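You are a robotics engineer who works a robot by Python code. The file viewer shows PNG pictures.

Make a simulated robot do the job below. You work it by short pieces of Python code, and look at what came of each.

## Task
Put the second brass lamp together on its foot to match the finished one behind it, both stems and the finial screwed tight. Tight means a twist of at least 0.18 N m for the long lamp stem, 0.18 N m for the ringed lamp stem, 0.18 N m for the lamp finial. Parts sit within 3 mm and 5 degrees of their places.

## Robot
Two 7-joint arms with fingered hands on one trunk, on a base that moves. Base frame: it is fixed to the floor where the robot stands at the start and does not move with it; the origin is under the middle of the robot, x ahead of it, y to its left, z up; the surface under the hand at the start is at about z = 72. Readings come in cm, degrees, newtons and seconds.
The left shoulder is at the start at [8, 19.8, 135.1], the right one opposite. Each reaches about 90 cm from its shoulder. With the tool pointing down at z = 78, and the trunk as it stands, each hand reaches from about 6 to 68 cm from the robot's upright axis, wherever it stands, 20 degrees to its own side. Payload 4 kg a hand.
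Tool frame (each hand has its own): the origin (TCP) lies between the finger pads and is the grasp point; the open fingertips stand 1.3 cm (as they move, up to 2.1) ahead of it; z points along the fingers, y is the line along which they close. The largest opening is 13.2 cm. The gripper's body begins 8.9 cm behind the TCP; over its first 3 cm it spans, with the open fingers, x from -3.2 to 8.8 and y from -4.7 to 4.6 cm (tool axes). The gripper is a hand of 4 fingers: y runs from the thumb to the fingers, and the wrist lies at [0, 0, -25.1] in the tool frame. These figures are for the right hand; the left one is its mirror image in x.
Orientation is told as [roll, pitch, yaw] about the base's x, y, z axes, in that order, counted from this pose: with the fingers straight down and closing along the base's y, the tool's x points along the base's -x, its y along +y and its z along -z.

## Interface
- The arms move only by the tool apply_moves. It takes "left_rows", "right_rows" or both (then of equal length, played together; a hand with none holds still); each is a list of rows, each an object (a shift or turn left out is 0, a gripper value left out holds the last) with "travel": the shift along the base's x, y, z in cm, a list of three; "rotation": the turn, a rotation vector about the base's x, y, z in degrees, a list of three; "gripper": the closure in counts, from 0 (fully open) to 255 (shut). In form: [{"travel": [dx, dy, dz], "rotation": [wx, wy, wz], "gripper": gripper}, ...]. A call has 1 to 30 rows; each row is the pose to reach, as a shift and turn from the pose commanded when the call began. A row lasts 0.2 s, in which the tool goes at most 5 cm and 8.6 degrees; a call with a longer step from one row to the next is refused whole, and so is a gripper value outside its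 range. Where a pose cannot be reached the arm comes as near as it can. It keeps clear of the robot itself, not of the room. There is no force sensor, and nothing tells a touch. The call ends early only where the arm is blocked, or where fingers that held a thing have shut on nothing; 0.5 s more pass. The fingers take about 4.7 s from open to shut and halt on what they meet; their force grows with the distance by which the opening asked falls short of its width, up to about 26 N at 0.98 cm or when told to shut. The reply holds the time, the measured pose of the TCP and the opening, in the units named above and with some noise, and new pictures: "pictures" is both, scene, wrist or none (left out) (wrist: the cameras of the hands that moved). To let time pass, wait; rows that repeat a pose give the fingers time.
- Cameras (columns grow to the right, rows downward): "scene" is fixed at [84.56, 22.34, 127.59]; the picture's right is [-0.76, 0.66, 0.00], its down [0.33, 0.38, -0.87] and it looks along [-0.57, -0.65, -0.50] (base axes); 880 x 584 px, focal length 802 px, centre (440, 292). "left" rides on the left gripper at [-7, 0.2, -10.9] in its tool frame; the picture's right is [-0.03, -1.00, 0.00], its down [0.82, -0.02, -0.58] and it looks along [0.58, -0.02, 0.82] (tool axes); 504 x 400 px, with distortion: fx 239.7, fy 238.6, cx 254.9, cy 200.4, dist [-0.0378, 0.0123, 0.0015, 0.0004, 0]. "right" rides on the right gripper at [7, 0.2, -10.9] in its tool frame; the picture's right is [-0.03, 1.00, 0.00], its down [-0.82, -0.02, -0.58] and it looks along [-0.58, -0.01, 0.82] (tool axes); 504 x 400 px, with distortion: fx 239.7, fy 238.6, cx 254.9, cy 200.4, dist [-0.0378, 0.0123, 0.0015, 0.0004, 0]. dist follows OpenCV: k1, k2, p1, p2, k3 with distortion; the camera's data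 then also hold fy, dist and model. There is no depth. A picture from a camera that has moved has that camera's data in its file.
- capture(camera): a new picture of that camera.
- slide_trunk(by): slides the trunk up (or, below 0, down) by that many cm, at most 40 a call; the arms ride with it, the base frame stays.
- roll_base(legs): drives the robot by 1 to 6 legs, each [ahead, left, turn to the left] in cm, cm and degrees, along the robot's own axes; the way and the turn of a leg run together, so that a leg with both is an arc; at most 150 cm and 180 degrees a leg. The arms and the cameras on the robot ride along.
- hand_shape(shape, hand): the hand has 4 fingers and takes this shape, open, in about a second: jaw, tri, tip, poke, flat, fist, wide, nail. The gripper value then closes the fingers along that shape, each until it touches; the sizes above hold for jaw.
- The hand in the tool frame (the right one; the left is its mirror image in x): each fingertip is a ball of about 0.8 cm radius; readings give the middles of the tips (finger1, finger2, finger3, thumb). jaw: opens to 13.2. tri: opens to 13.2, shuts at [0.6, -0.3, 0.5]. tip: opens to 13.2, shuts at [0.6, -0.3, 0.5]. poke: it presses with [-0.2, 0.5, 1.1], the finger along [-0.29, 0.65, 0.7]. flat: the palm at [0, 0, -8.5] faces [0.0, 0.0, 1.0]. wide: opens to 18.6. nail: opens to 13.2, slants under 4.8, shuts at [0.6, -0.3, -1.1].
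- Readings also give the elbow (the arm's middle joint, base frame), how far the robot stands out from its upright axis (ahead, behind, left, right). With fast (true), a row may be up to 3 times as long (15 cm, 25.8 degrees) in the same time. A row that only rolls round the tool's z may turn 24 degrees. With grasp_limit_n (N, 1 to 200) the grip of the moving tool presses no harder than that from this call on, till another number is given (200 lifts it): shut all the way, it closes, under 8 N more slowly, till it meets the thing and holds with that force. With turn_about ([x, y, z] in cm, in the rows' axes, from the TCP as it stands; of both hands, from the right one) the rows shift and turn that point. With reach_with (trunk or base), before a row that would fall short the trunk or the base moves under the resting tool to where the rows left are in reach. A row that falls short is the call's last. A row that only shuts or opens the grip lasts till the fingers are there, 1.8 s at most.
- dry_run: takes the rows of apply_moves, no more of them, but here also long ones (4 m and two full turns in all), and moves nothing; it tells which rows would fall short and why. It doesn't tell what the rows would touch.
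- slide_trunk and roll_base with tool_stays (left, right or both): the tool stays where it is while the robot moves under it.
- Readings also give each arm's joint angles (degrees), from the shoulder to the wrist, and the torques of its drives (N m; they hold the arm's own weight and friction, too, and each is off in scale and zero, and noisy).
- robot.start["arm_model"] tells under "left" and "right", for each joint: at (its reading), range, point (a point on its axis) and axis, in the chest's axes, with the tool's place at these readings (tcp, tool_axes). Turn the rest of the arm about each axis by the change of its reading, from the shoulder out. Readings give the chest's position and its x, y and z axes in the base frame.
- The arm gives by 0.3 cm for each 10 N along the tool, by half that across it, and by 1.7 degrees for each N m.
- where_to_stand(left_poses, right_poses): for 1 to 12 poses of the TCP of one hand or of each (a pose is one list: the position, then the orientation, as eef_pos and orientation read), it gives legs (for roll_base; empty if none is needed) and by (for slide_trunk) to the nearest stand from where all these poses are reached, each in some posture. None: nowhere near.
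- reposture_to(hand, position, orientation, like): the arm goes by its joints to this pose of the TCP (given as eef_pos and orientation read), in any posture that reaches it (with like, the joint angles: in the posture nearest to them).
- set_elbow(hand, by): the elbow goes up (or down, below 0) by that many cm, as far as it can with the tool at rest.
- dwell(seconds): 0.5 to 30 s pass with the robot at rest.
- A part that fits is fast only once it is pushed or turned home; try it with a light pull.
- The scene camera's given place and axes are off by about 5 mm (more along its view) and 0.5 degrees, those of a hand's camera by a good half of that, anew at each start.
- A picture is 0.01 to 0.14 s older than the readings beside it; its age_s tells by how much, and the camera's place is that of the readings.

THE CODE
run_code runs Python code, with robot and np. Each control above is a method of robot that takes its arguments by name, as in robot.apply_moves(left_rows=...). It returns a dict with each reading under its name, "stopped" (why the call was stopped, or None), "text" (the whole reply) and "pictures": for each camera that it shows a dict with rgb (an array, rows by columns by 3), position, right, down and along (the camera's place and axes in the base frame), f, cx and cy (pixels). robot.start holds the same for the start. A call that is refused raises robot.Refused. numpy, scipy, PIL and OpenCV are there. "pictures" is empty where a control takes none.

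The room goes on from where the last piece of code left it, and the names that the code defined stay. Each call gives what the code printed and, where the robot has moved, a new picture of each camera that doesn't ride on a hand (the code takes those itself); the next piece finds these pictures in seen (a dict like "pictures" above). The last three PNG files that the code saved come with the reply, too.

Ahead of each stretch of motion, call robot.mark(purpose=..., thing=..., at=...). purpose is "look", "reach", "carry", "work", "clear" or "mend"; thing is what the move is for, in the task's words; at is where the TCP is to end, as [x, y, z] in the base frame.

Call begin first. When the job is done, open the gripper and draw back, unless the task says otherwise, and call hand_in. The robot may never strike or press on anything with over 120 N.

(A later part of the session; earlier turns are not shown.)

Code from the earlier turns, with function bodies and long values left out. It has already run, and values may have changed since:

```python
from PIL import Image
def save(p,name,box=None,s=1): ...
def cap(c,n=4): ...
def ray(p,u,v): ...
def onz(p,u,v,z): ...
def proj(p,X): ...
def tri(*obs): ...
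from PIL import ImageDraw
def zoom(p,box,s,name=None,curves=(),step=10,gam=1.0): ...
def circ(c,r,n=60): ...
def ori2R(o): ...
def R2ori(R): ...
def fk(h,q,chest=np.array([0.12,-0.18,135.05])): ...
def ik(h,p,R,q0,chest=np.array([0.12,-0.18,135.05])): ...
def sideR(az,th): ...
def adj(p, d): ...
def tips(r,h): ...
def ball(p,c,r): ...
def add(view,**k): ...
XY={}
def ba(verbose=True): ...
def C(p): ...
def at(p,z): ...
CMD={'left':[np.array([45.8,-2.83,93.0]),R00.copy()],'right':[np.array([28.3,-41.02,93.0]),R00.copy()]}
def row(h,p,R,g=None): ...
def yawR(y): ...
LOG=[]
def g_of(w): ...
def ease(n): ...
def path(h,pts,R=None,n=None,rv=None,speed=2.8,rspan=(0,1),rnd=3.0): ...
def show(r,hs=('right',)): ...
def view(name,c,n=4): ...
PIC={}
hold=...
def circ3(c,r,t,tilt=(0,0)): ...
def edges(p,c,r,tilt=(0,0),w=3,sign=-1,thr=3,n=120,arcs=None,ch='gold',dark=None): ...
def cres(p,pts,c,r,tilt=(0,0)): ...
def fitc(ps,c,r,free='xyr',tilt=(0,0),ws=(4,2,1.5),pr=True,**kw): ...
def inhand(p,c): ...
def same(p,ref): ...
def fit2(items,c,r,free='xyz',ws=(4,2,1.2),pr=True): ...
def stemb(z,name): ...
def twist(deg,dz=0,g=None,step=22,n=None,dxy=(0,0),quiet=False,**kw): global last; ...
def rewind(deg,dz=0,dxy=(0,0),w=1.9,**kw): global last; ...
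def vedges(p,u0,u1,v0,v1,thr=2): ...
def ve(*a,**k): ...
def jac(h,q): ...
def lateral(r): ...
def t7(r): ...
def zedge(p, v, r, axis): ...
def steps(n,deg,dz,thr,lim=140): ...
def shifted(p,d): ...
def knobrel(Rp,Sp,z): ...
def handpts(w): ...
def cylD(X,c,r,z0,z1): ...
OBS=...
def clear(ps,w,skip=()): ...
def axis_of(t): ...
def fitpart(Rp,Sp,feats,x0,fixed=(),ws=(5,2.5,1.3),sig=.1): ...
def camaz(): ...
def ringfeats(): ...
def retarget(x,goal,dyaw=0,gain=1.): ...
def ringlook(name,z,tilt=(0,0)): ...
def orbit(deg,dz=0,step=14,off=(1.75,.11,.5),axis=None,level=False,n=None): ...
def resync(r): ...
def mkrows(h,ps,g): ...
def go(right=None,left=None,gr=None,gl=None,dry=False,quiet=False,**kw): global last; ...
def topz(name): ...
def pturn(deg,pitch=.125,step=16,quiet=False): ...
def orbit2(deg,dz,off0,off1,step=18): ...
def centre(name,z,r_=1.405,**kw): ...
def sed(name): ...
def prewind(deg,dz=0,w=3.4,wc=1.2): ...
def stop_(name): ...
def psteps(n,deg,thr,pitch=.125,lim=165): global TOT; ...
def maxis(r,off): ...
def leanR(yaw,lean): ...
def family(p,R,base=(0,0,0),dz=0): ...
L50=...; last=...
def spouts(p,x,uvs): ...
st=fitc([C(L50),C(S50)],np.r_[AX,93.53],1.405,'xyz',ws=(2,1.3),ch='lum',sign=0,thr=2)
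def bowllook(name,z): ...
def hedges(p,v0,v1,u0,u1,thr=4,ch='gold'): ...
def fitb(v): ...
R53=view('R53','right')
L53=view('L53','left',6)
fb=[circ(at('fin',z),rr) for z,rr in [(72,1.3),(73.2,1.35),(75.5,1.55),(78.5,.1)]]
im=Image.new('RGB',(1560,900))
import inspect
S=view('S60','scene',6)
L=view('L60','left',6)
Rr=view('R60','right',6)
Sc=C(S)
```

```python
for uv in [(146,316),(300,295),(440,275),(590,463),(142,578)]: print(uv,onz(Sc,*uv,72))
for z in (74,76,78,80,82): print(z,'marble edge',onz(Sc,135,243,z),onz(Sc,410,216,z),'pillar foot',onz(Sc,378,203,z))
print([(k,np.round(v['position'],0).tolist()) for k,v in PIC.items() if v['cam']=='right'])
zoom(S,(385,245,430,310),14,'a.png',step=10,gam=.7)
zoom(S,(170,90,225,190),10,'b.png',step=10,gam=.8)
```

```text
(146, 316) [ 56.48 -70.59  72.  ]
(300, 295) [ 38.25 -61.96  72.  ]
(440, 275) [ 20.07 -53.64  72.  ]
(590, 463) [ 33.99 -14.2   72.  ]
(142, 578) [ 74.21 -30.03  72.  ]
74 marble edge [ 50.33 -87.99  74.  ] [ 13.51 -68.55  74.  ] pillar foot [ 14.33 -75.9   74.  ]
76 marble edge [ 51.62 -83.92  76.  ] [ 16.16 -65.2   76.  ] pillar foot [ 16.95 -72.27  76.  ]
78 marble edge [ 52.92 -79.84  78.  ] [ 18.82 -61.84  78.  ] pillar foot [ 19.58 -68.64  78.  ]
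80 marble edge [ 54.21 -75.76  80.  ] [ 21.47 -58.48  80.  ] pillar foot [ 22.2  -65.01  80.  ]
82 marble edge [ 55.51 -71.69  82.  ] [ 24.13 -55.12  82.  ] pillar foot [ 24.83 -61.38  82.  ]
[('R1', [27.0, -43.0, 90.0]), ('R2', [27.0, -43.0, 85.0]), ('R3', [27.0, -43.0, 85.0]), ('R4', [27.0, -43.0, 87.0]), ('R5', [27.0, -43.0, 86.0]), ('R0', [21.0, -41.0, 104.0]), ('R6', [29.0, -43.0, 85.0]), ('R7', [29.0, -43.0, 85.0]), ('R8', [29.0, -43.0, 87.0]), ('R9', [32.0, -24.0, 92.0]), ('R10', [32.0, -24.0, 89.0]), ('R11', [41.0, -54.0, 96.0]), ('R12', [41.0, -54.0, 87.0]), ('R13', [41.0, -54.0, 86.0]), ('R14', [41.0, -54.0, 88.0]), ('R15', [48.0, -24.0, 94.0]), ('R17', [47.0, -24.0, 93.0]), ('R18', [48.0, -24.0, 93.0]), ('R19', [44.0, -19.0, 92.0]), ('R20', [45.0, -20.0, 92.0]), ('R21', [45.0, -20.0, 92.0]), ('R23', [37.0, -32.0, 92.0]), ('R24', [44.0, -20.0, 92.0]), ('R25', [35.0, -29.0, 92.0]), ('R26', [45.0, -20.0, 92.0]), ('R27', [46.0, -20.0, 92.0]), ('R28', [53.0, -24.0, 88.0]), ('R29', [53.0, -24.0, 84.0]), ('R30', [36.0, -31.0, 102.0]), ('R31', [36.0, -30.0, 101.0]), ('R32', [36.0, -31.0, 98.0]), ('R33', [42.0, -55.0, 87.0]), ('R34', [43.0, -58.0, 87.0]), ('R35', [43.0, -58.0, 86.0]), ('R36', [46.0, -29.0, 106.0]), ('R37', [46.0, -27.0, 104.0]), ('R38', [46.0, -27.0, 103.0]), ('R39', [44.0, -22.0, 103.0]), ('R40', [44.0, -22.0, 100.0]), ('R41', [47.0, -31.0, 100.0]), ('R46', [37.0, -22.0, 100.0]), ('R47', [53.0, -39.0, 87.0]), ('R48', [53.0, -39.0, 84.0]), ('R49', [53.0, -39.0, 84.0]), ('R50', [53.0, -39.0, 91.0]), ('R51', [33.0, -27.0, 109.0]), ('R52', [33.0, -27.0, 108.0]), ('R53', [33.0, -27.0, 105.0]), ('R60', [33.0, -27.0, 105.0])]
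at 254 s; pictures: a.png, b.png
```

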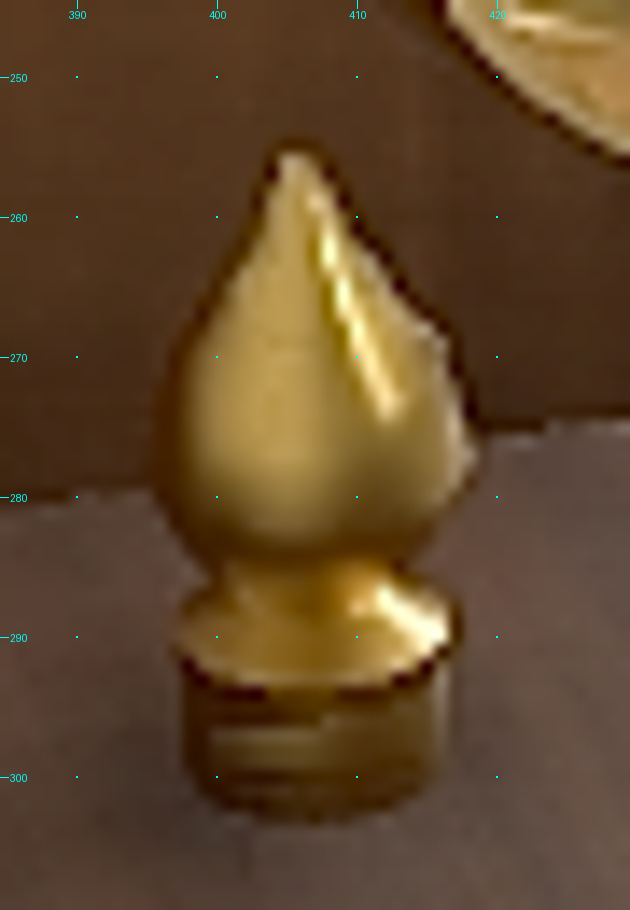

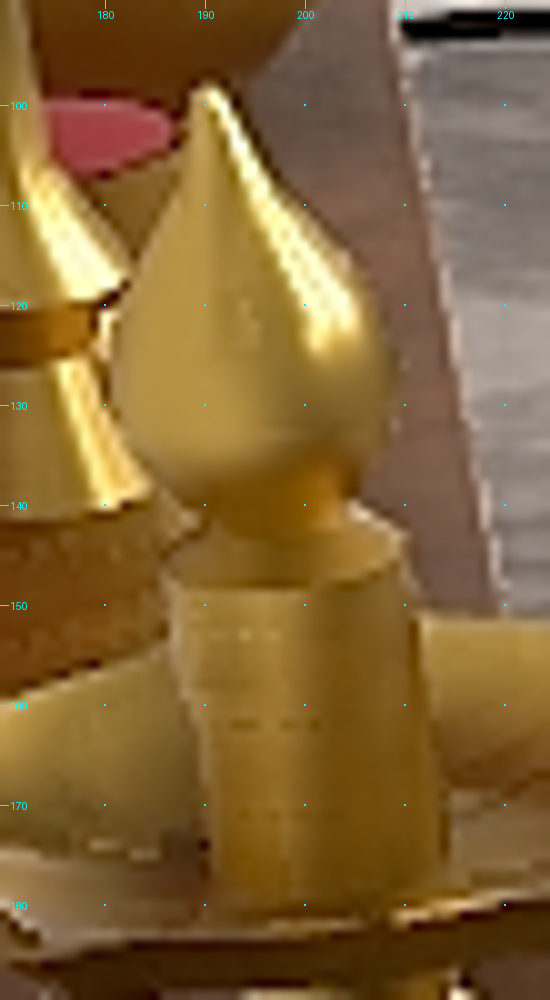

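```python
def edge_line(z):
    a,b=onz(Sc,135,243,z),onz(Sc,410,216,z);return np.array([a+(b-a)*t for t in np.linspace(0,1.25,30)])
tb=np.array([np.array([56.48,-70.59,72])+(np.array([20.07,-53.64,72])-[56.48,-70.59,72])*t for t in np.linspace(0,1,30)])
ims=[]
for k in ['R0','R1','R11','L60']:
    p=C(PIC[k]);cv=[]
    for c in [edge_line(78),edge_line(80),edge_line(82),tb]:
        d=(c-p['position'])@p['along'];rr=np.linalg.norm(c-p['position'],axis=1);c=c[d/rr>.55]
        if len(c)>1: cv.append(c)
    ims.append(zoom(p,(0,0,504,400),2,curves=cv,step=100,gam=.7))
W=Image.new('RGB',(2016,1600))
for i,im in enumerate(ims): W.paste(im,(i%2*1008,i//2*800))
W.save('a.png')
```

```text
at 254 s; pictures: none, as the robot has not moved
```

```python
W.resize((1512,1200),Image.LANCZOS).save('w.png');import os;print(os.getcwd())
```

```text
/workdir/runs/start0
at 254 s; pictures: w.png
```

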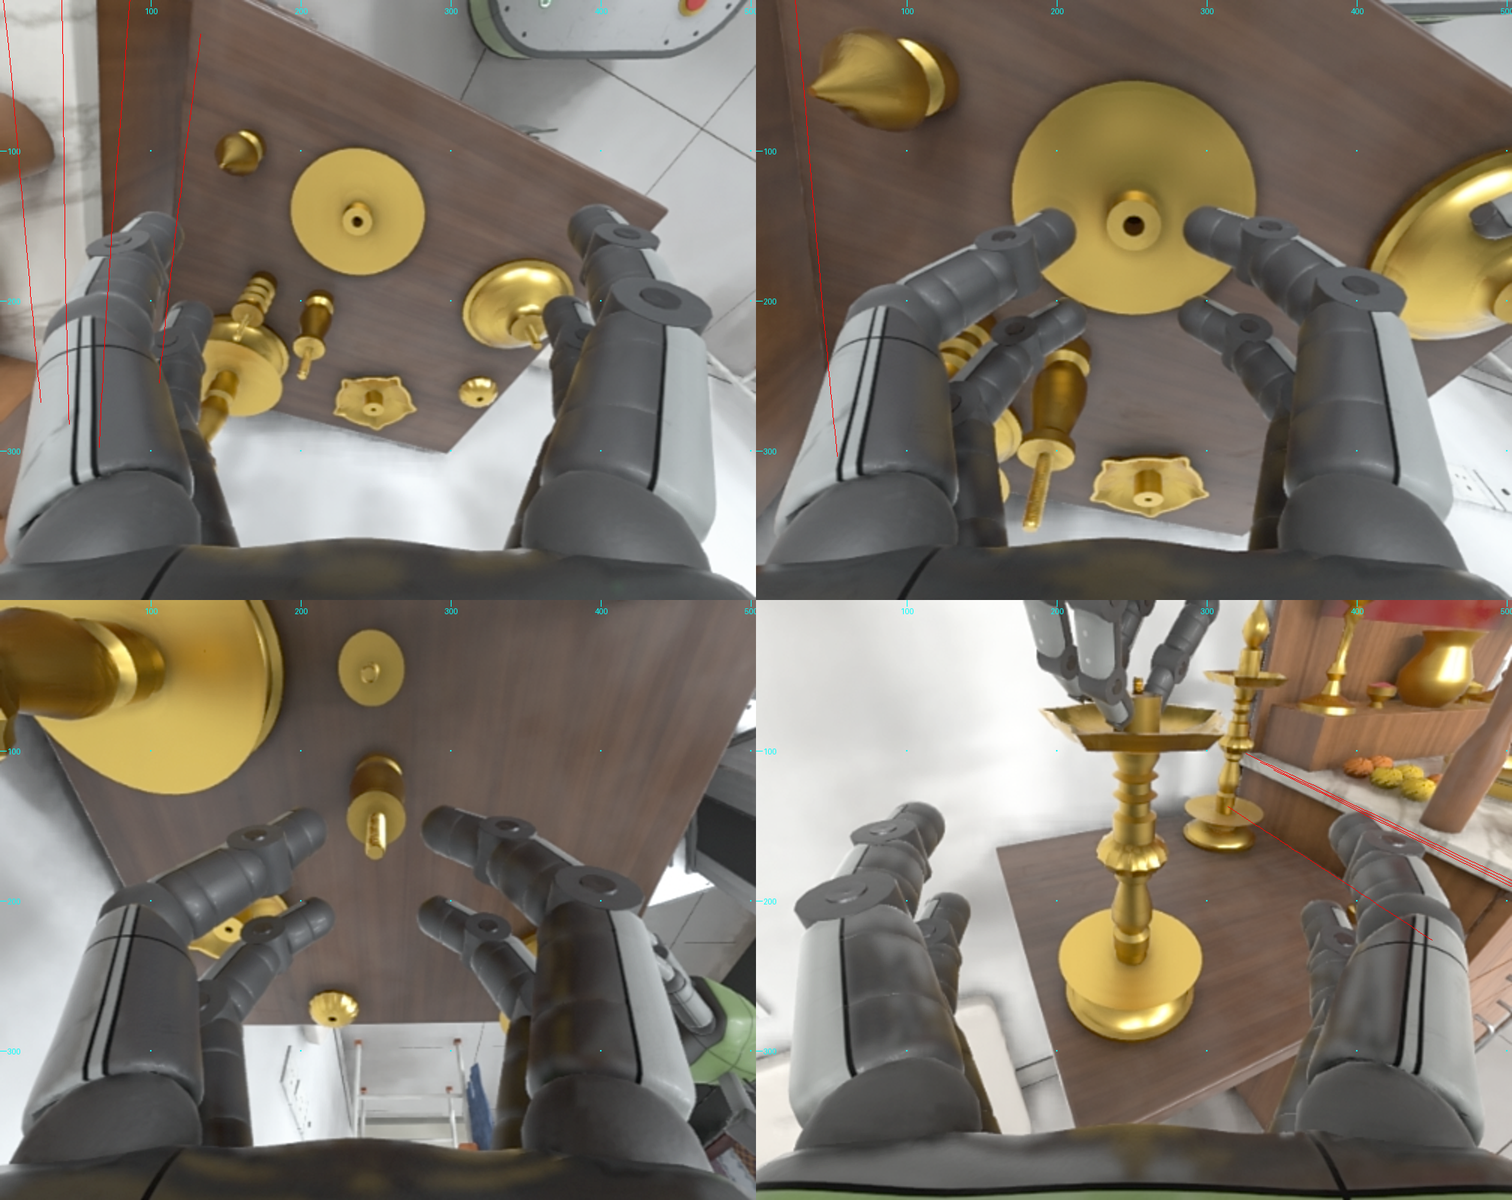

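```python
OBS['newbowl']=(np.array([40.62,-25.68]),5.8,93.5,95.3);OBS['pillar']=(np.array([23.3,-63.6]),2.3,80,130)
p0,R0=CMD['right']
FH=np.array([27.72,-51.73,79.3])
pr=path('right',[p0+[0,-.3,6.5],[30.2,-46.8,92],FH+[0,0,3.5],FH],R=yawR(35),rspan=(.08,.8),n=27,rnd=3.2)
print(clear(pr[4:],4.6,skip=('lcam',)))
nn=np.array([-.422,-.906]);H=handpts(4.6)
print('marble',min(((np.array([22.5,-57.1])-(p+H[:,:3]@R.T)[:,:2])@nn-H[:,3])[(p+H[:,:3]@R.T)[:,2]-H[:,3]<82].min(initial=99) for p,R in pr+[(FH-[0,0,3.5],yawR(35))]))
for p,R in pr[:10]: print(p,clear([(p,R)],3.4,skip=('lcam','refplate','refstem','refbowl','fin','pillar')))
ps=hold('right')+pr;gs=[g_of(3.4)]*8+[g_of(4.6)]*(len(ps)-8)
d=go(ps,gr=gs,dry=True);print(d['text'])
q,e=ik('right',FH-[0,0,3.5],yawR(35),np.array(last['right_joint angles']),chest=np.array([0.12,-0.18,142.05]));print(q,e,fk('right',q,np.array([0.12,-0.18,142.05]))[2])
```

```text
{'refplate': 12.63, 'refstem': 14.73, 'refbowl': 11.33, 'new': 4.58, 'fin': 1.12, 'stud': 2.47, 'newbowl': 1.67, 'pillar': 3.61}
marble 1.7624316873083044
[ 42.37 -25.65  96.38] {'new': 1.07, 'stud': 1.02, 'newbowl': -0.63}
[ 42.37 -25.67  96.88] {'new': 1.56, 'stud': 1.0, 'newbowl': -0.14}
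[ 42.37 -25.71  97.7 ] {'new': 2.39, 'stud': 0.96, 'newbowl': 0.69}
[ 42.37 -25.76  98.85] {'new': 3.54, 'stud': 1.16, 'newbowl': 1.84}
[ 42.34 -25.89 100.33] {'new': 5.02, 'stud': 2.11, 'newbowl': 3.32}
[ 41.86 -26.79 101.71] {'new': 6.42, 'stud': 3.13, 'newbowl': 4.72}
[ 40.84 -28.57 101.36] {'new': 6.08, 'stud': 3.08, 'newbowl': 4.38}
[ 39.81 -30.33 100.46] {'new': 5.39, 'stud': 2.69, 'newbowl': 3.5}
[ 38.79 -32.09  99.56] {'new': 4.96, 'stud': 2.94, 'newbowl': 2.63}
[ 37.76 -33.85  98.65] {'new': 4.82, 'stud': 3.87, 'newbowl': 2.23}
28 every row is in reach
every row is in reach
right fingertips at the last pose, as now bent (base frame): [[25.2, -51.3, 78.9], [28.8, -50.2, 78.9], [29.4, -51.0, 78.9], [27.2, -54.0, 78.8]]
[ 58.24  -1.51  20.14  59.79 151.8   93.89 -31.4 ] 0.0014373397594870999 [[  7.91 -19.8  152.1 ]
 [  7.93 -19.81 142.09]
 [  7.72 -19.45 125.3 ]
 [ 12.36 -26.92 110.55]
 [ 17.02 -34.44 105.08]
 [ 27.72 -51.74 100.94]
 [ 27.72 -51.73  93.94]]
at 254 s; pictures: scene
```

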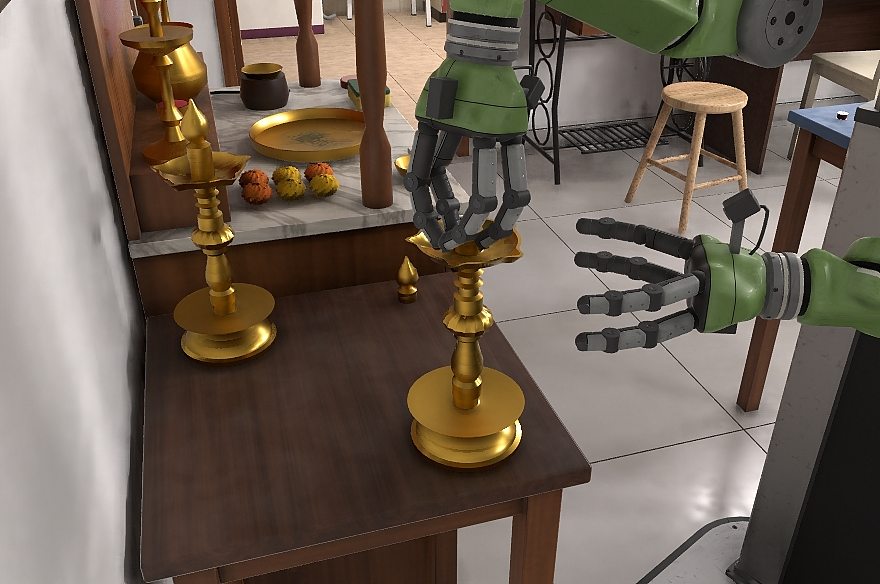

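```python
robot.mark(purpose='clear',thing='lamp bowl',at=[float(v) for v in CMD['right'][0]])
r=go(hold('right'),gr=g_of(3.4))
L=view('L61','left',4)
if not r['stopped']:
    robot.mark(purpose='reach',thing='lamp finial',at=[27.72,-51.73,75.8])
    r=go(pr,gr=gs[1:])
S=view('S62','scene',6);L2=view('L62','left',6);Rr=view('R62','right',6)
W=Image.new('RGB',(1500,800))
for i,k in enumerate(['L60','L61','L62']): W.paste(zoom(PIC[k],(222,30,284,130),8,step=10),(i*500,0))
W.save('b.png')
zoom(C(Rr),(0,0,504,400),2,'c.png',curves=[circ(at('fin',73.5),1.3),circ(at('fin',75.35),1.5),at('fin',78.5)[None]],step=50)
```

```text
t 255.7 stopped None chest [0.07, -0.06, 142.05]
right [42.47, -25.64, 96.35] [0.4, -11.7, 8.5] cmd [ 42.37 -25.64  96.22] [ -0.  -12.    8.7] w 3.52
  tips [[1.84, 2.6, 0.48], [-1.76, 2.48, 0.49], [-1.76, -2.37, 0.51], [1.88, -2.59, 0.47]]
  q [13.0, -26.6, 43.1, 97.3, 138.2, 129.3, 23.3] tau [0.07, 5.29, 9.97, 6.56, 0.06, -0.05, 0.01]
t 261.4 stopped None chest [0.11, -0.1, 142.0]
right [27.76, -51.77, 79.4] [0.3, 0.1, 35.1] cmd [ 27.72 -51.73  79.3 ] [ 0.  0. 35.] w 4.68
  tips [[1.81, 3.17, 0.52], [-1.83, 3.12, 0.5], [-1.82, -3.04, 0.5], [1.87, -3.08, 0.49]]
  q [58.3, -8.0, 31.3, 60.5, 148.5, 101.3, -34.6] tau [0.06, 8.44, 10.83, 6.96, -0.02, -0.06, 0.04]
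at 261 s; pictures: scene, b.png, c.png
```

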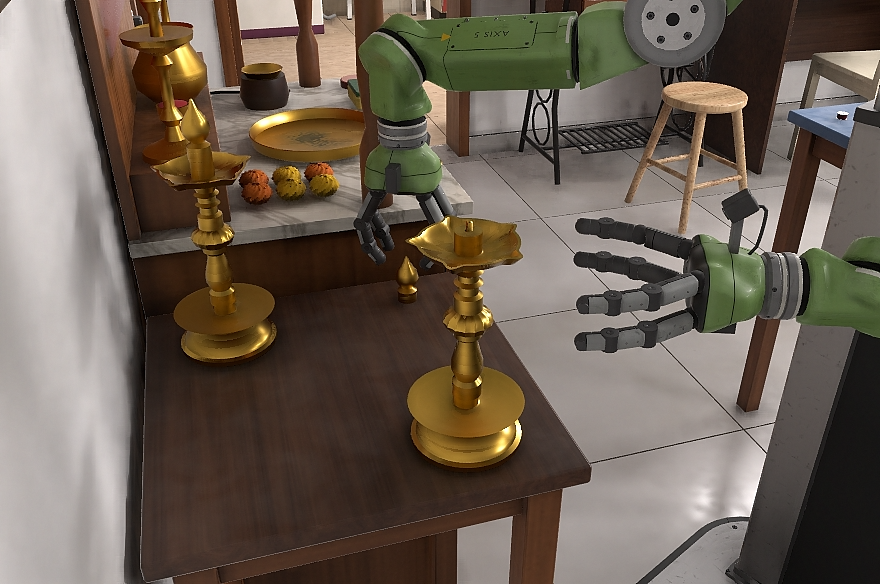

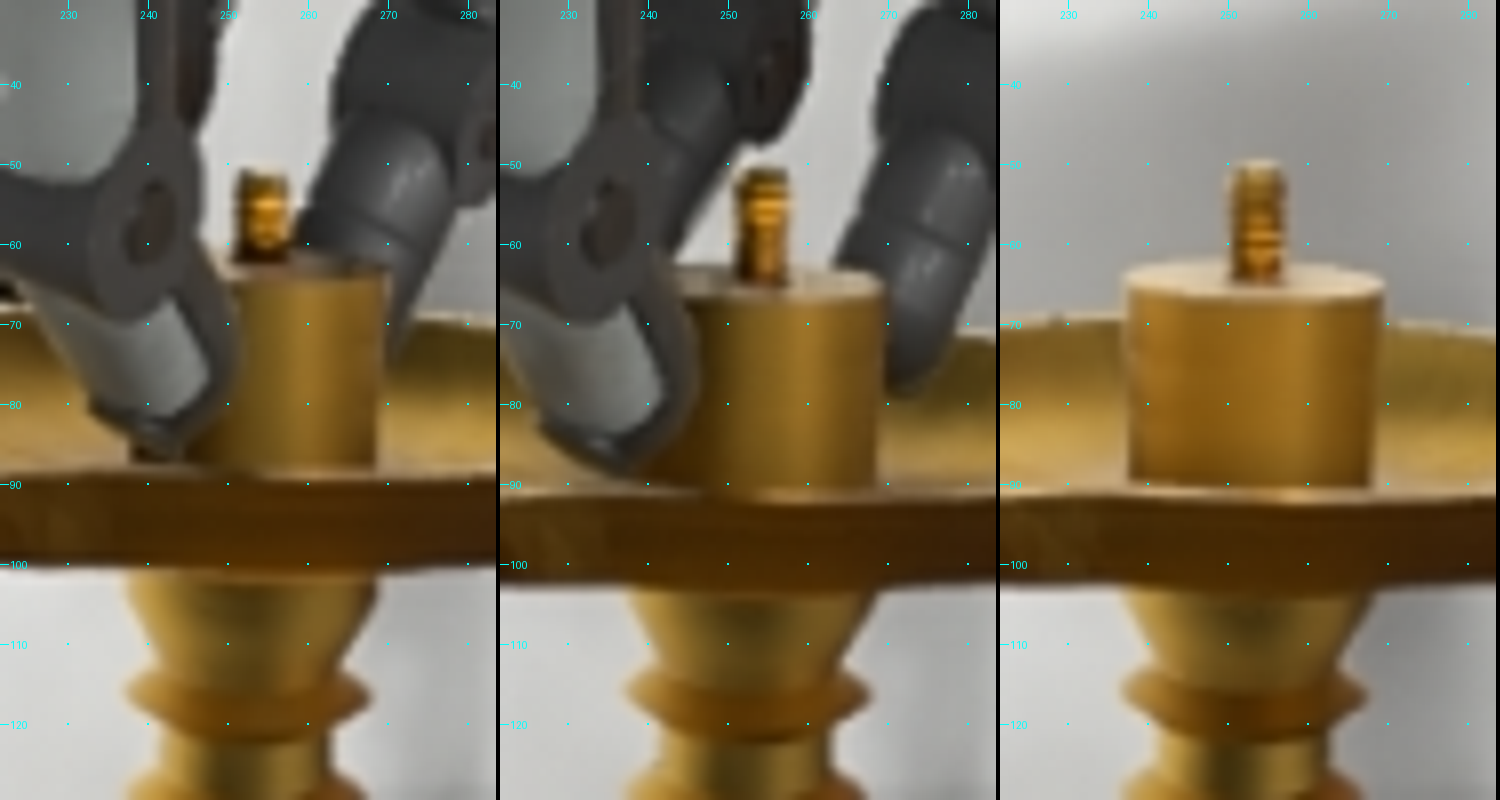

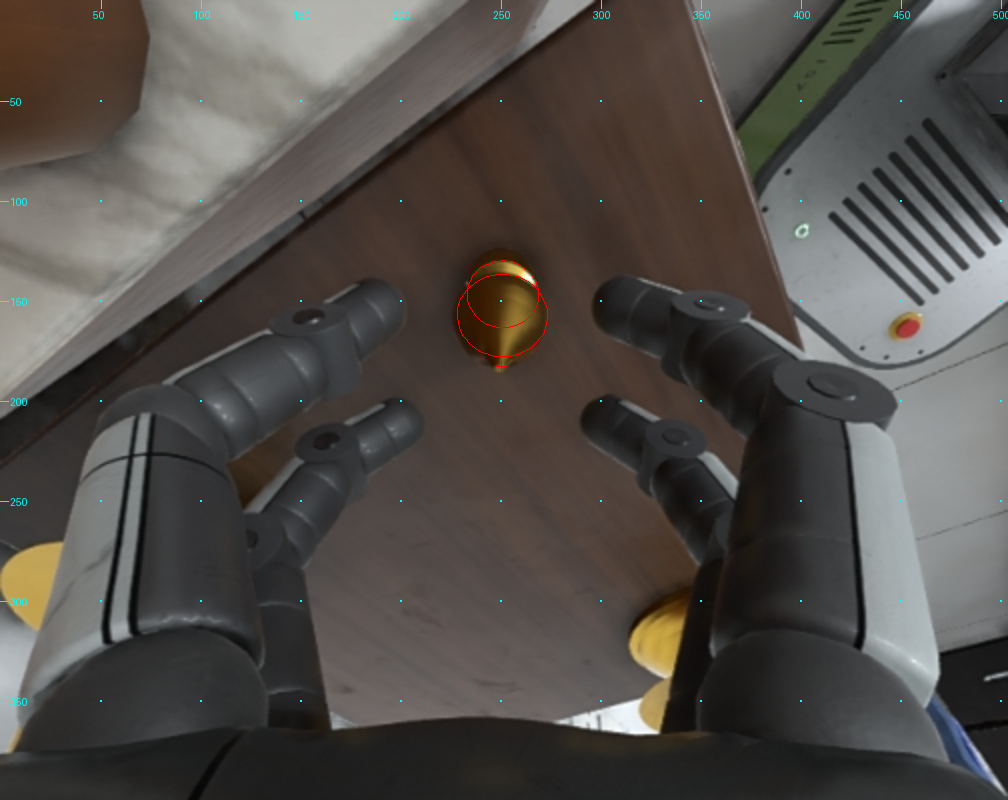

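```python
Rc=C(Rr)
zoom(Rc,(215,115,285,195),12,'d.png',curves=[circ(at('fin',73.5),1.3),circ(at('fin',72),1.3),circ(at('fin',75.35),1.5),at('fin',78.5)[None]],step=10,gam=.65)
# profile of the reference finial from the scene picture and the left camera
R1=C(PIC['R1']);zoom(R1,(25,5,145,100),9,'e.png',curves=[circ(at('fin',73.5),1.3),circ(at('fin',72),1.3),circ(at('fin',75.35),1.5),at('fin',78.5)[None]],step=10,gam=.65)
```

```text
at 261 s; pictures: d.png, e.png
```

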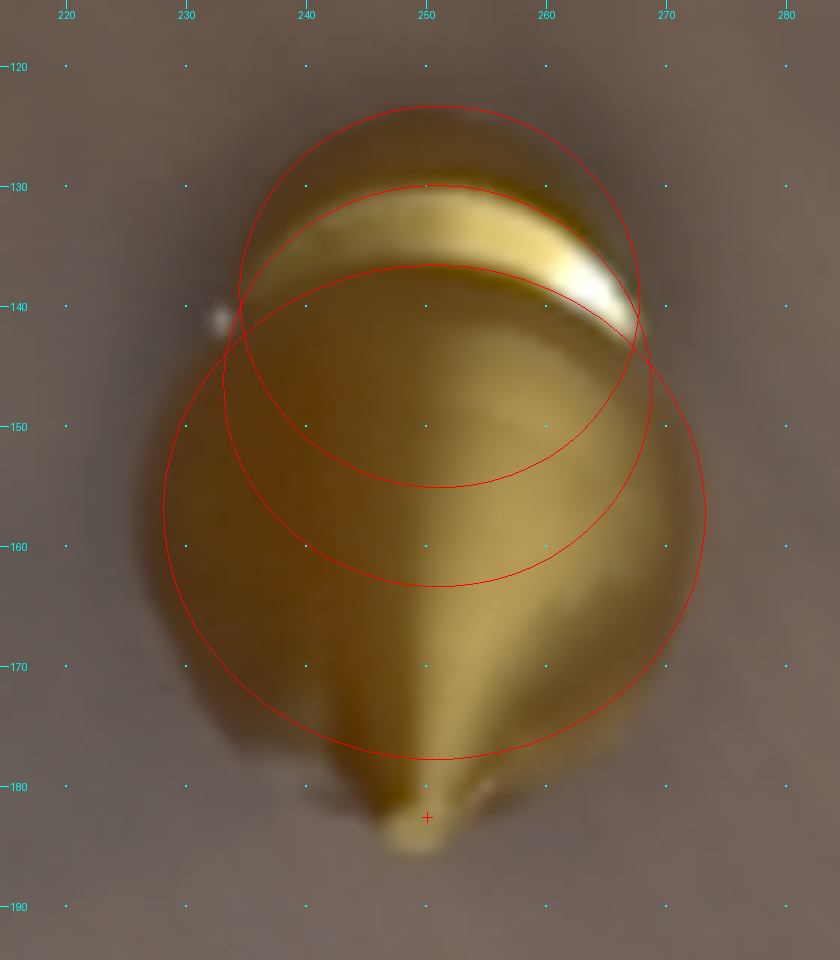

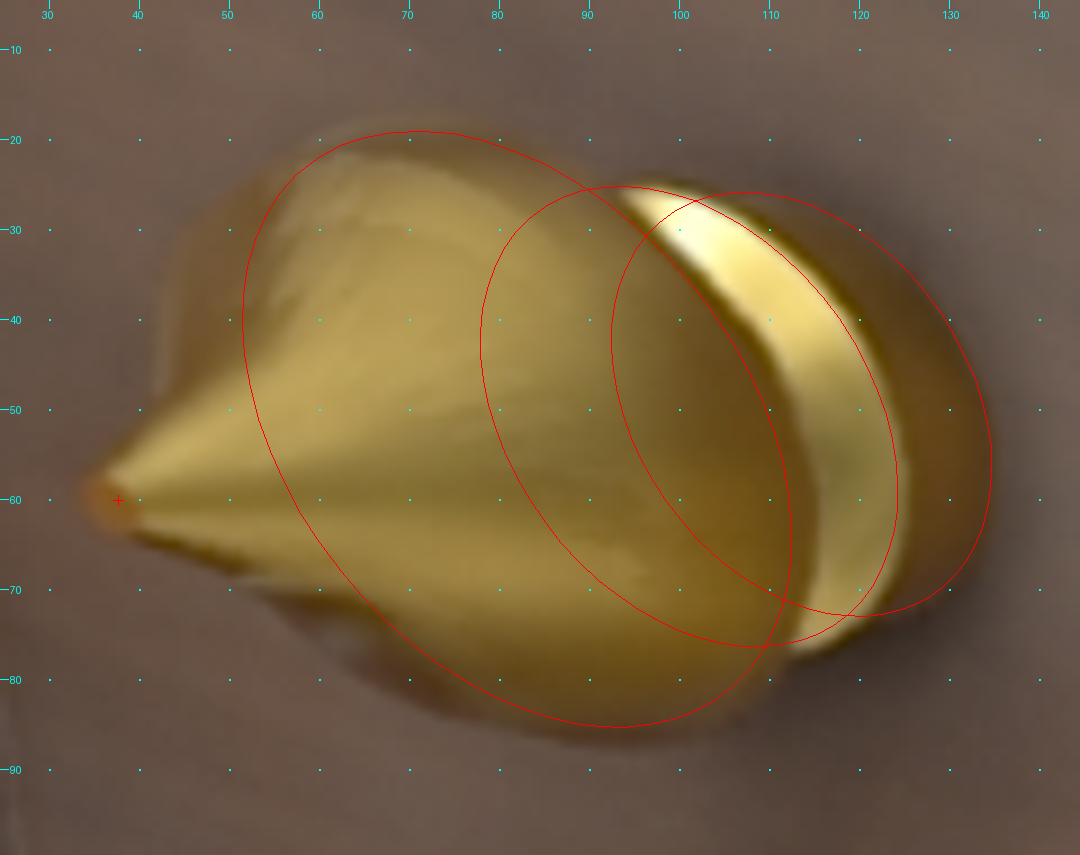

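```python
c=onz(Rc,249.7,156.9,75.35);print(c,inhand(Rr,onz(Rr,249.7,156.9,75.35)),inhand(Rc,c))
tipX=tri((Rc,249.2,183.5),(R1,36.5,60.3),(C(S),405.6,255.5));print(tipX)
ih=inhand(Rc,c);d=CMD['right'][1]@np.array([ih[0]+.09,ih[1],0]);print(d)
FG=np.r_[CMD['right'][0][:2]+np.clip(d[:2],-.15,.15),75.8];print(FG)
robot.mark(purpose='reach',thing='lamp finial',at=[float(v) for v in FG])
pr=path('right',[FG],n=5)
r=go(pr+[pr[-1]],gr=[g_of(w) for w in (4.2,3.7,3.2,2.7,2.3)]+[255])
S=view('S63','scene',6);Rr=view('R63','right',6);Rc=C(Rr)
zoom(Rc,(170,115,330,245),6,'d.png',curves=[circ(np.r_[FG[:2],73.5],1.3),circ(np.r_[FG[:2],72],1.3),circ(np.r_[FG[:2],75.45],1.58),np.r_[FG[:2],78.55][None]],step=20,gam=.65)
W=Image.new('RGB',(1400,800))
for i,k in enumerate(['S62','S63']): W.paste(zoom(PIC[k],(372,232,442,312),10,step=10,gam=.7),(i*700,0))
W.save('b.png')
```

```text
[ 27.69 -51.86  75.35] [ 0.04 -0.36  3.94] [ 0.07 -0.36  3.87]
(array([ 27.74, -51.75,  78.57]), [0.05, 0.005, 0.047])
[ 0.07 -0.39  0.  ]
[ 27.79 -51.88  75.8 ]
t 263.7 stopped None chest [0.05, 0.03, 142.09]
right [27.84, -51.89, 76.06] [0.1, 0.1, 34.9] cmd [ 27.79 -51.88  75.8 ] [ 0.  0. 35.] w 1.17
  tips [[1.8, 0.57, 0.05], [-1.84, 0.54, 0.05], [-1.82, -0.51, 0.03], [1.89, -0.46, 0.11]]
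  q [58.3, -3.6, 25.8, 55.7, 152.0, 93.3, -31.2] tau [0.03, 7.86, 9.13, 5.57, -0.17, -0.15, -0.01]
at 264 s; pictures: scene, d.png, b.png
```

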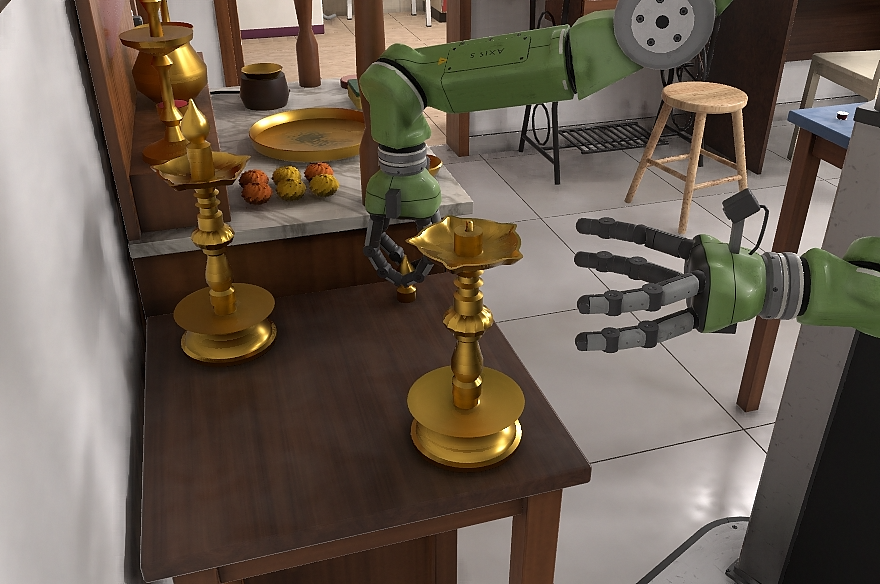

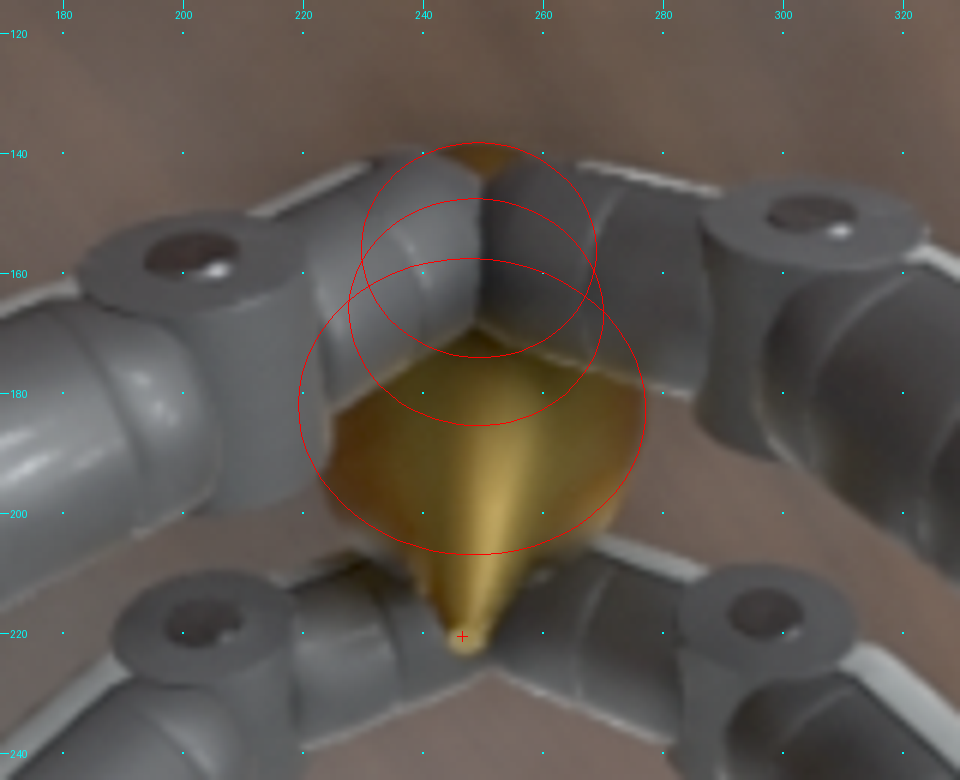

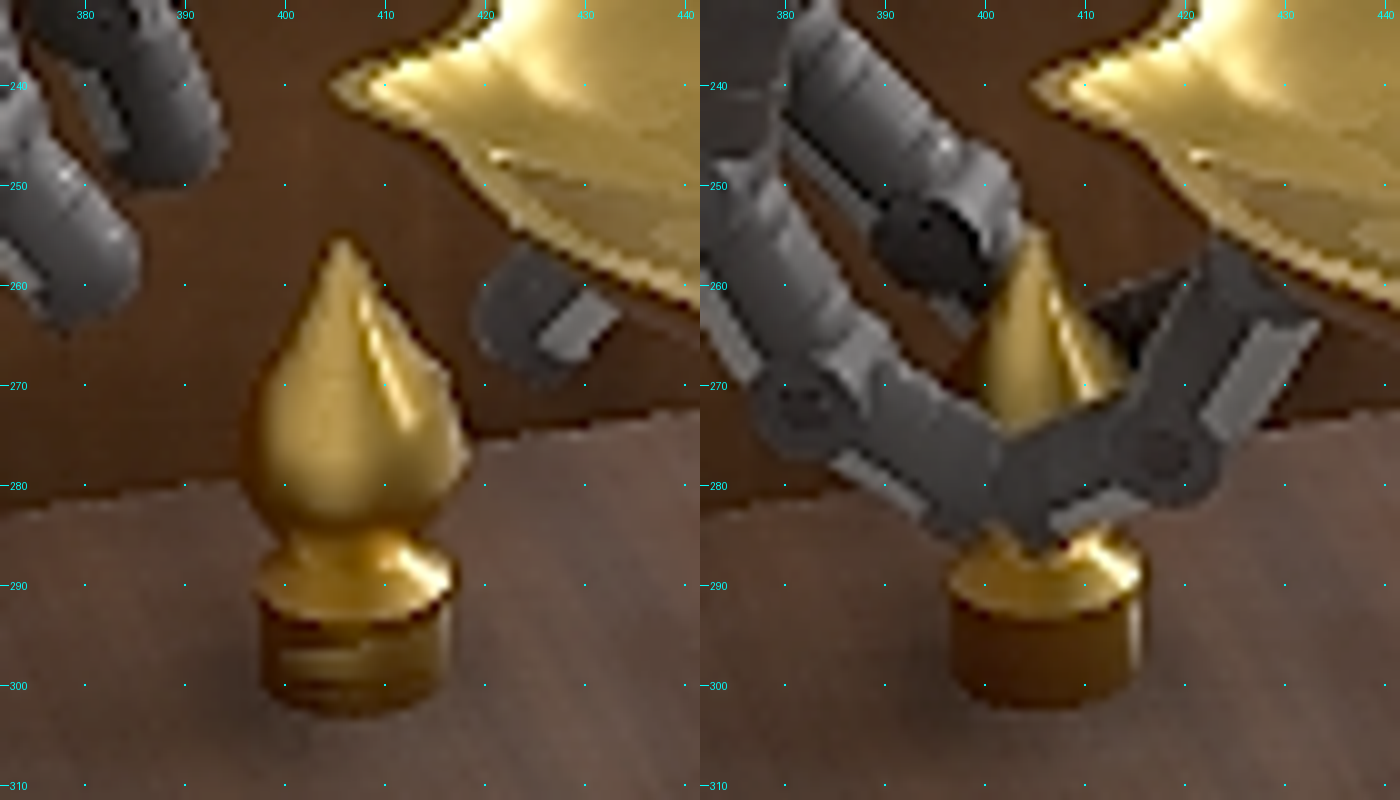

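```python
for i,(r_,c_) in enumerate(LOG):
    t=np.array(r_['right_fingertips'])
    if (t[0,1]-t[3,1])<2.2 or i<14: print(i,r_['time_s'],r_['right_eef_pos'],round(c_['right'][0][2],2),r_['right_shape'],r_['right_gripper_width'],t.tolist(),r_['right_joint torques'][1:4],r_['right_joint torques'][6])
```

```text
i 4.05 [[1.86, 2.74, 0.54], [-1.84, 2.82, 0.53], [-1.83, -2.76, 0.52], [1.87, -2.76, 0.46]] [7.24, 10.22, 6.68] -0.03
5 13.8 [36.02, -43.02, 74.06] 73.88 tri 3.32 [[1.78, 2.47, 0.51], [-1.78, 2.46, 0.46], [-1.79, -2.54, 0.53], [1.89, -2.42, 0.59]] [7.46, 10.37, 6.8] 0.0
6 15.9 [35.96, -42.97, 73.92] 73.88 tri 1.38 [[1.83, 1.49, 0.56], [-1.88, 0.52, 0.38], [-1.81, -0.47, 0.37], [1.87, -1.77, 0.49]] [8.35, 11.05, 7.6] -0.02
7 17.1 [35.9, -42.98, 76.03] 75.88 tri 1.38 [[1.83, 1.49, 0.56], [-1.88, 0.52, 0.38], [-1.81, -0.47, 0.37], [1.87, -1.77, 0.49]] [9.01, 11.54, 7.26] -0.04
8 20.2 [38.41, -24.32, 81.37] 81.3 tri 1.38 [[1.83, 1.49, 0.56], [-1.88, 0.52, 0.38], [-1.81, -0.47, 0.37], [1.87, -1.77, 0.49]] [5.84, 10.94, 8.37] 0.02
9 21.3 [38.62, -24.24, 80.17] 80.0 tri 1.38 [[1.83, 1.49, 0.56], [-1.88, 0.52, 0.38], [-1.81, -0.47, 0.37], [1.87, -1.77, 0.49]] [5.98, 11.03, 7.93] 0.03
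10 22.5 [38.57, -24.14, 78.1] 77.95 tri 1.38 [[1.83, 1.49, 0.56], [-1.88, 0.52, 0.38], [-1.81, -0.47, 0.37], [1.87, -1.77, 0.49]] [6.72, 9.82, 7.09] 0.02
11 24.0 [38.55, -24.14, 78.13] 77.95 tri 3.03 [[1.74, 2.33, 0.49], [-1.76, 2.23, 0.49], [-1.85, -2.36, 0.5], [1.96, -2.39, 0.57]] [4.25, 8.7, 6.41] 0.0
12 27.7 [43.76, -47.67, 85.2] 85.3 tri 2.98 [[1.76, 2.42, 0.56], [-1.85, 2.41, 0.62], [-1.87, -2.44, 0.66], [1.82, -2.3, 0.57]] [11.48, 12.66, 7.2] 0.03
13 29.4 [43.75, -47.66, 85.19] 85.3 tri 2.98 [[1.76, 2.42, 0.56], [-1.85, 2.41, 0.62], [-1.87, -2.44, 0.66], [1.82, -2.3, 0.57]] [12.18, 12.68, 6.88] 0.03
17 36.0 [43.9, -47.79, 75.74] 75.7 tri 0.47 [[1.76, 0.76, 0.53], [-1.76, 0.83, 0.29], [-1.87, -0.85, 0.63], [1.96, -0.33, 0.06]] [14.45, 13.59, 7.41] -0.02
18 37.5 [43.81, -47.8, 77.28] 77.2 tri 0.47 [[1.76, 0.76, 0.53], [-1.76, 0.83, 0.29], [-1.87, -0.85, 0.63], [1.96, -0.33, 0.06]] [13.85, 13.89, 8.15] 0.01
19 43.4 [40.83, -25.58, 83.06] 83.1 tri 0.47 [[1.76, 0.76, 0.53], [-1.76, 0.86, 0.22], [-1.87, -0.85, 0.63], [1.96, -0.33, 0.06]] [6.88, 13.37, 8.46] 0.07
20 44.4 [40.78, -25.62, 82.29] 82.05 tri 0.47 [[1.76, 0.76, 0.53], [-1.76, 0.86, 0.22], [-1.87, -0.85, 0.63], [1.96, -0.33, 0.06]] [6.81, 13.27, 7.47] -0.02
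21 44.9 [40.67, -25.51, 82.03] 81.7 tri 0.43 [[1.76, 0.76, 0.53], [-1.76, 0.86, 0.22], [-1.79, -0.71, 0.49], [1.96, -0.33, 0.06]] [4.75, 10.72, 6.69] 0.02
22 48.6 [40.7, -25.66, 81.9] 81.62 tri 0.43 [[1.76, 0.76, 0.53], [-1.76, 0.86, 0.22], [-1.79, -0.71, 0.49], [2.04, -0.17, 0.16]] [3.99, 7.46, 5.37] 0.06
23 54.0 [40.68, -25.81, 81.54] 81.67 tri 0.44 [[1.79, 0.9, 0.45], [-1.86, 0.52, 0.34], [-1.81, -0.58, 0.27], [2.1, -0.63, 0.2]] [7.01, 13.5, 8.78] 0.07
24 57.7 [40.77, -25.87, 81.4] 81.54 tri 0.44 [[1.79, 0.9, 0.45], [-1.86, 0.52, 0.34], [-1.81, -0.58, 0.27], [2.11, -0.45, 0.27]] [7.2, 11.54, 8.86] 0.05
25 63.5 [40.74, -25.6, 81.72] 81.74 tri 0.65 [[1.73, 0.98, 0.39], [-1.83, 0.79, 0.36], [-1.89, -0.66, 0.6], [2.04, -0.71, 0.43]] [8.51, 14.09, 8.35] 0.03
26 67.8 [40.8, -25.63, 81.58] 81.61 tri 0.59 [[1.73, 0.98, 0.39], [-1.83, 0.79, 0.36], [-1.89, -0.66, 0.6], [1.97, -0.85, 0.38]] [8.99, 12.57, 9.34] -0.03
27 69.3 [40.79, -25.62, 81.55] 81.61 tri 0.6 [[1.81, 0.97, 0.26], [-1.83, 0.79, 0.36], [-1.82, -0.58, 0.27], [1.97, -0.85, 0.38]] [9.85, 12.84, 9.61] 0.03
28 75.0 [40.79, -25.54, 81.5] 81.51 tri 0.8 [[1.85, 0.94, 0.4], [-1.78, 0.91, 0.27], [-1.8, -0.89, 0.49], [1.99, -0.6, 0.22]] [6.9, 12.75, 7.56] -0.01
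29 76.8 [40.69, -25.74, 81.39] 81.46 tri 0.72 [[1.82, 0.85, 0.34], [-1.84, 0.78, 0.31], [-1.8, -0.89, 0.49], [2.04, -0.45, 0.17]] [8.71, 13.43, 8.99] 0.06
30 78.1 [40.69, -25.73, 81.38] 81.45 tri 0.72 [[1.82, 0.85, 0.34], [-1.84, 0.78, 0.31], [-1.8, -0.89, 0.49], [2.04, -0.45, 0.17]] [10.03, 14.99, 9.73] 0.03
31 79.0 [40.7, -25.72, 81.38] 81.44 tri 0.72 [[1.82, 0.81, 0.35], [-1.84, 0.78, 0.31], [-1.8, -0.89, 0.49], [2.04, -0.45, 0.17]] [10.57, 15.13, 10.42] 0.07
32 79.8 [40.71, -25.72, 81.37] 81.42 tri 0.72 [[1.82, 0.75, 0.29], [-1.84, 0.78, 0.31], [-1.8, -0.89, 0.49], [2.04, -0.45, 0.17]] [11.23, 15.38, 10.34] 0.03
33 80.7 [40.73, -25.72, 81.35] 81.41 tri 0.72 [[1.86, 0.78, 0.4], [-1.84, 0.78, 0.31], [-1.8, -0.89, 0.49], [2.04, -0.45, 0.17]] [10.69, 14.95, 10.37] 0.05
34 81.6 [40.74, -25.73, 81.34] 81.4 tri 0.72 [[1.85, 0.78, 0.34], [-1.84, 0.78, 0.31], [-1.8, -0.89, 0.49], [2.04, -0.45, 0.17]] [10.83, 14.5, 10.33] 0.03
35 82.3 [40.83, -25.74, 81.43] 81.39 tri 0.72 [[1.85, 0.78, 0.34], [-1.84, 0.78, 0.31], [-1.8, -0.89, 0.49], [2.04, -0.45, 0.17]] [11.08, 14.51, 10.19] 0.0
36 87.2 [40.72, -25.83, 81.29] 81.34 tri 0.68 [[1.75, 0.87, 0.37], [-1.79, 0.69, 0.3], [-1.8, -0.89, 0.49], [1.99, -0.63, 0.27]] [6.8, 12.72, 8.2] -0.01
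37 88.0 [40.72, -25.8, 81.33] 81.33 tri 0.54 [[1.75, 0.87, 0.37], [-1.79, 0.68, 0.39], [-1.79, -1.0, 0.5], [2.0, -0.76, 0.33]] [8.14, 13.9, 8.47] 0.0
38 88.9 [40.75, -25.78, 81.3] 81.32 tri 0.56 [[1.75, 0.87, 0.37], [-1.79, 0.68, 0.39], [-1.72, -0.9, 0.37], [2.03, -0.59, 0.32]] [9.45, 14.58, 9.42] -0.01
39 89.8 [40.67, -25.73, 81.32] 81.31 tri 0.57 [[1.75, 0.87, 0.37], [-1.76, 0.71, 0.3], [-1.72, -0.9, 0.37], [2.03, -0.59, 0.32]] [9.67, 14.47, 9.79] 0.06
40 90.6 [40.68, -25.72, 81.32] 81.31 tri 0.57 [[1.75, 0.87, 0.37], [-1.76, 0.71, 0.3], [-1.72, -0.9, 0.37], [2.03, -0.59, 0.32]] [9.27, 14.21, 8.95] -0.01
41 91.4 [40.72, -25.73, 81.32] 81.29 tri 0.54 [[1.75, 0.87, 0.37], [-1.76, 0.71, 0.3], [-1.72, -0.9, 0.37], [2.03, -0.59, 0.32]] [9.11, 14.15, 10.23] 0.05
42 92.2 [40.89, -25.65, 81.3] 81.28 tri 0.54 [[1.75, 0.87, 0.37], [-1.76, 0.71, 0.3], [-1.72, -0.9, 0.37], [2.03, -0.59, 0.32]] [7.92, 12.48, 8.45] 0.02
43 93.1 [40.9, -25.68, 81.28] 81.26 tri 0.54 [[1.75, 0.87, 0.37], [-1.76, 0.71, 0.3], [-1.72, -0.9, 0.37], [2.03, -0.59, 0.32]] [8.08, 12.1, 8.31] 0.05
44 94.0 [40.84, -25.75, 81.22] 81.25 tri 0.51 [[1.79, 0.73, 0.3], [-1.76, 0.71, 0.3], [-1.81, -0.83, 0.44], [2.04, -0.36, 0.19]] [8.12, 11.74, 8.55] 0.29
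45 96.0 [40.84, -25.75, 81.22] 81.25 tri 0.51 [[1.79, 0.73, 0.3], [-1.76, 0.71, 0.3], [-1.81, -0.83, 0.44], [1.97, -0.36, 0.15]] [7.22, 11.62, 8.73] 0.26
46 96.7 [40.65, -25.76, 81.12] 81.25 tri 0.5 [[1.82, 0.61, 0.32], [-1.76, 0.71, 0.3], [-1.84, -0.59, 0.3], [1.97, -0.36, 0.15]] [7.53, 11.69, 8.69] 0.54
66 158.9 [42.09, -26.74, 89.61] 89.57 tri 0.64 [[1.77, 0.79, 0.53], [-1.76, 1.91, 0.45], [-1.79, -1.99, 0.49], [1.91, -0.51, 0.5]] [6.24, 12.5, 6.8] -0.01
67 163.3 [42.17, -24.52, 89.42] 89.47 tri 0.65 [[1.77, 0.79, 0.53], [-1.83, 2.01, 0.55], [-1.79, -1.99, 0.49], [1.91, -0.51, 0.5]] [8.5, 9.92, 6.83] 0.05
68 176.8 [42.03, -26.82, 89.35] 89.47 tri 2.06 [[1.83, 0.27, -0.22], [-1.83, 1.71, 0.32], [-1.71, -1.8, 0.45], [1.95, -0.83, -0.02]] [6.42, 12.95, 7.72] 0.02
69 181.6 [42.08, -24.5, 89.22] 89.37 tri 2.15 [[1.81, 0.25, -0.14], [-1.76, 1.9, 0.52], [-1.81, -1.68, 0.47], [1.95, -0.83, -0.02]] [7.65, 10.99, 7.3] 0.0
70 193.8 [41.99, -26.85, 89.38] 89.37 tri 2.24 [[1.77, 0.19, -0.3], [-1.79, 1.82, 0.43], [-1.8, -1.86, 0.39], [1.93, -0.8, -0.1]] [6.49, 13.8, 7.74] -0.03
72 212.5 [42.17, -26.53, 89.21] 89.3 tri 2.26 [[1.78, 0.33, -0.26], [-1.8, 1.75, 0.43], [-1.71, -1.77, 0.46], [1.78, -0.87, -0.1]] [6.34, 13.26, 7.68] 0.02
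73 216.2 [39.66, -24.21, 89.32] 89.23 tri 2.28 [[1.79, 0.31, -0.2], [-1.8, 1.75, 0.43], [-1.71, -1.77, 0.46], [1.85, -0.89, -0.03]] [6.69, 10.84, 6.34] 0.17
74 220.6 [39.81, -24.19, 89.22] 89.23 tri 2.18 [[1.85, 0.18, -0.3], [-1.7, 1.74, 0.33], [-1.71, -1.77, 0.46], [1.79, -0.76, 0.04]] [5.99, 11.2, 7.51] 0.24
75 221.6 [39.96, -23.95, 89.1] 89.23 tri 2.19 [[1.77, 0.31, -0.32], [-1.79, 1.79, 0.38], [-1.76, -1.9, 0.4], [1.79, -0.76, 0.04]] [6.08, 10.75, 7.13] 0.27
76 224.4 [40.33, -24.13, 89.14] 89.23 tri 2.31 [[1.77, 0.35, -0.07], [-1.8, 1.97, 0.34], [-1.76, -1.9, 0.4], [1.83, -1.03, -0.04]] [5.68, 9.97, 6.76] 0.13
77 225.2 [40.55, -24.18, 89.26] 89.23 tri 2.19 [[1.88, 0.39, -0.18], [-1.86, 1.82, 0.44], [-1.76, -1.9, 0.4], [1.82, -0.87, -0.01]] [6.63, 10.55, 6.67] 0.22
92 263.7 [27.84, -51.89, 76.06] 75.8 tri 1.17 [[1.8, 0.57, 0.05], [-1.84, 0.54, 0.05], [-1.82, -0.51, 0.03], [1.89, -0.46, 0.11]] [7.86, 9.13, 5.57] -0.01
at 264 s; pictures: none, as the robot has not moved
```

```python
def sil(p,c,prof):
    return [circ(np.r_[c[:2],c[2]+h],r) for r,h in prof]
prof=[(1.3,0),(1.3,1.45),(.8,2.0),(1.35,2.7),(1.58,3.45),(1.35,4.3),(.6,5.4),(.17,6.55)]
# side view of the finished lamp's finial
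L2c=C(PIC['L62']);S2=C(PIC['S62'])
tipR=tri((S2,190.5,98.7),(L2c,331,-1));print(tipR)
from scipy.ndimage import map_coordinates
def rect(p,c,zs,xs):
    d=np.r_[c[:2]-p['position'][:2]];d/=np.linalg.norm(d);e=np.array([d[1],-d[0],0])
    P=np.array([[np.r_[c[:2],z]+e*x for x in xs] for z in zs]).reshape(-1,3);uv=proj(p,P)
    return np.stack([map_coordinates(p['rgb'][...,k].astype(float),uv.T[::-1],order=3,mode='nearest') for k in range(3)],1).reshape(len(zs),len(xs),3).clip(0,255).astype(np.uint8)
xs=np.arange(-2.5,2.5,.01);W=Image.new('RGB',(1500,900))
for i,(p,c,z0) in enumerate([(L2c,np.array([50.87,-58.23]),95.93),(S2,np.array([50.87,-58.23]),95.93),(S2,XY['fin'],72)]):
    im=Image.fromarray(rect(p,c,z0+8-np.arange(900)*.01,xs));d=ImageDraw.Draw(im)
    for h in range(0,8): d.line([0,(8-h)*100,40,(8-h)*100],fill=(0,255,255));d.text((44,(8-h)*100-5),str(h),fill=(0,255,255))
    for x in(-1.6,0,1.6):
        for h in np.arange(0,7,.5): d.ellipse([250+x*100-1,(8-h)*100-1,250+x*100+1,(8-h)*100+1],fill=(0,255,255))
    W.paste(im,(i*500,0))
W.save('f.png')
```

```text
(array([ 51.31, -57.51, 102.69]), [0.298, 0.298])
at 264 s; pictures: f.png
```

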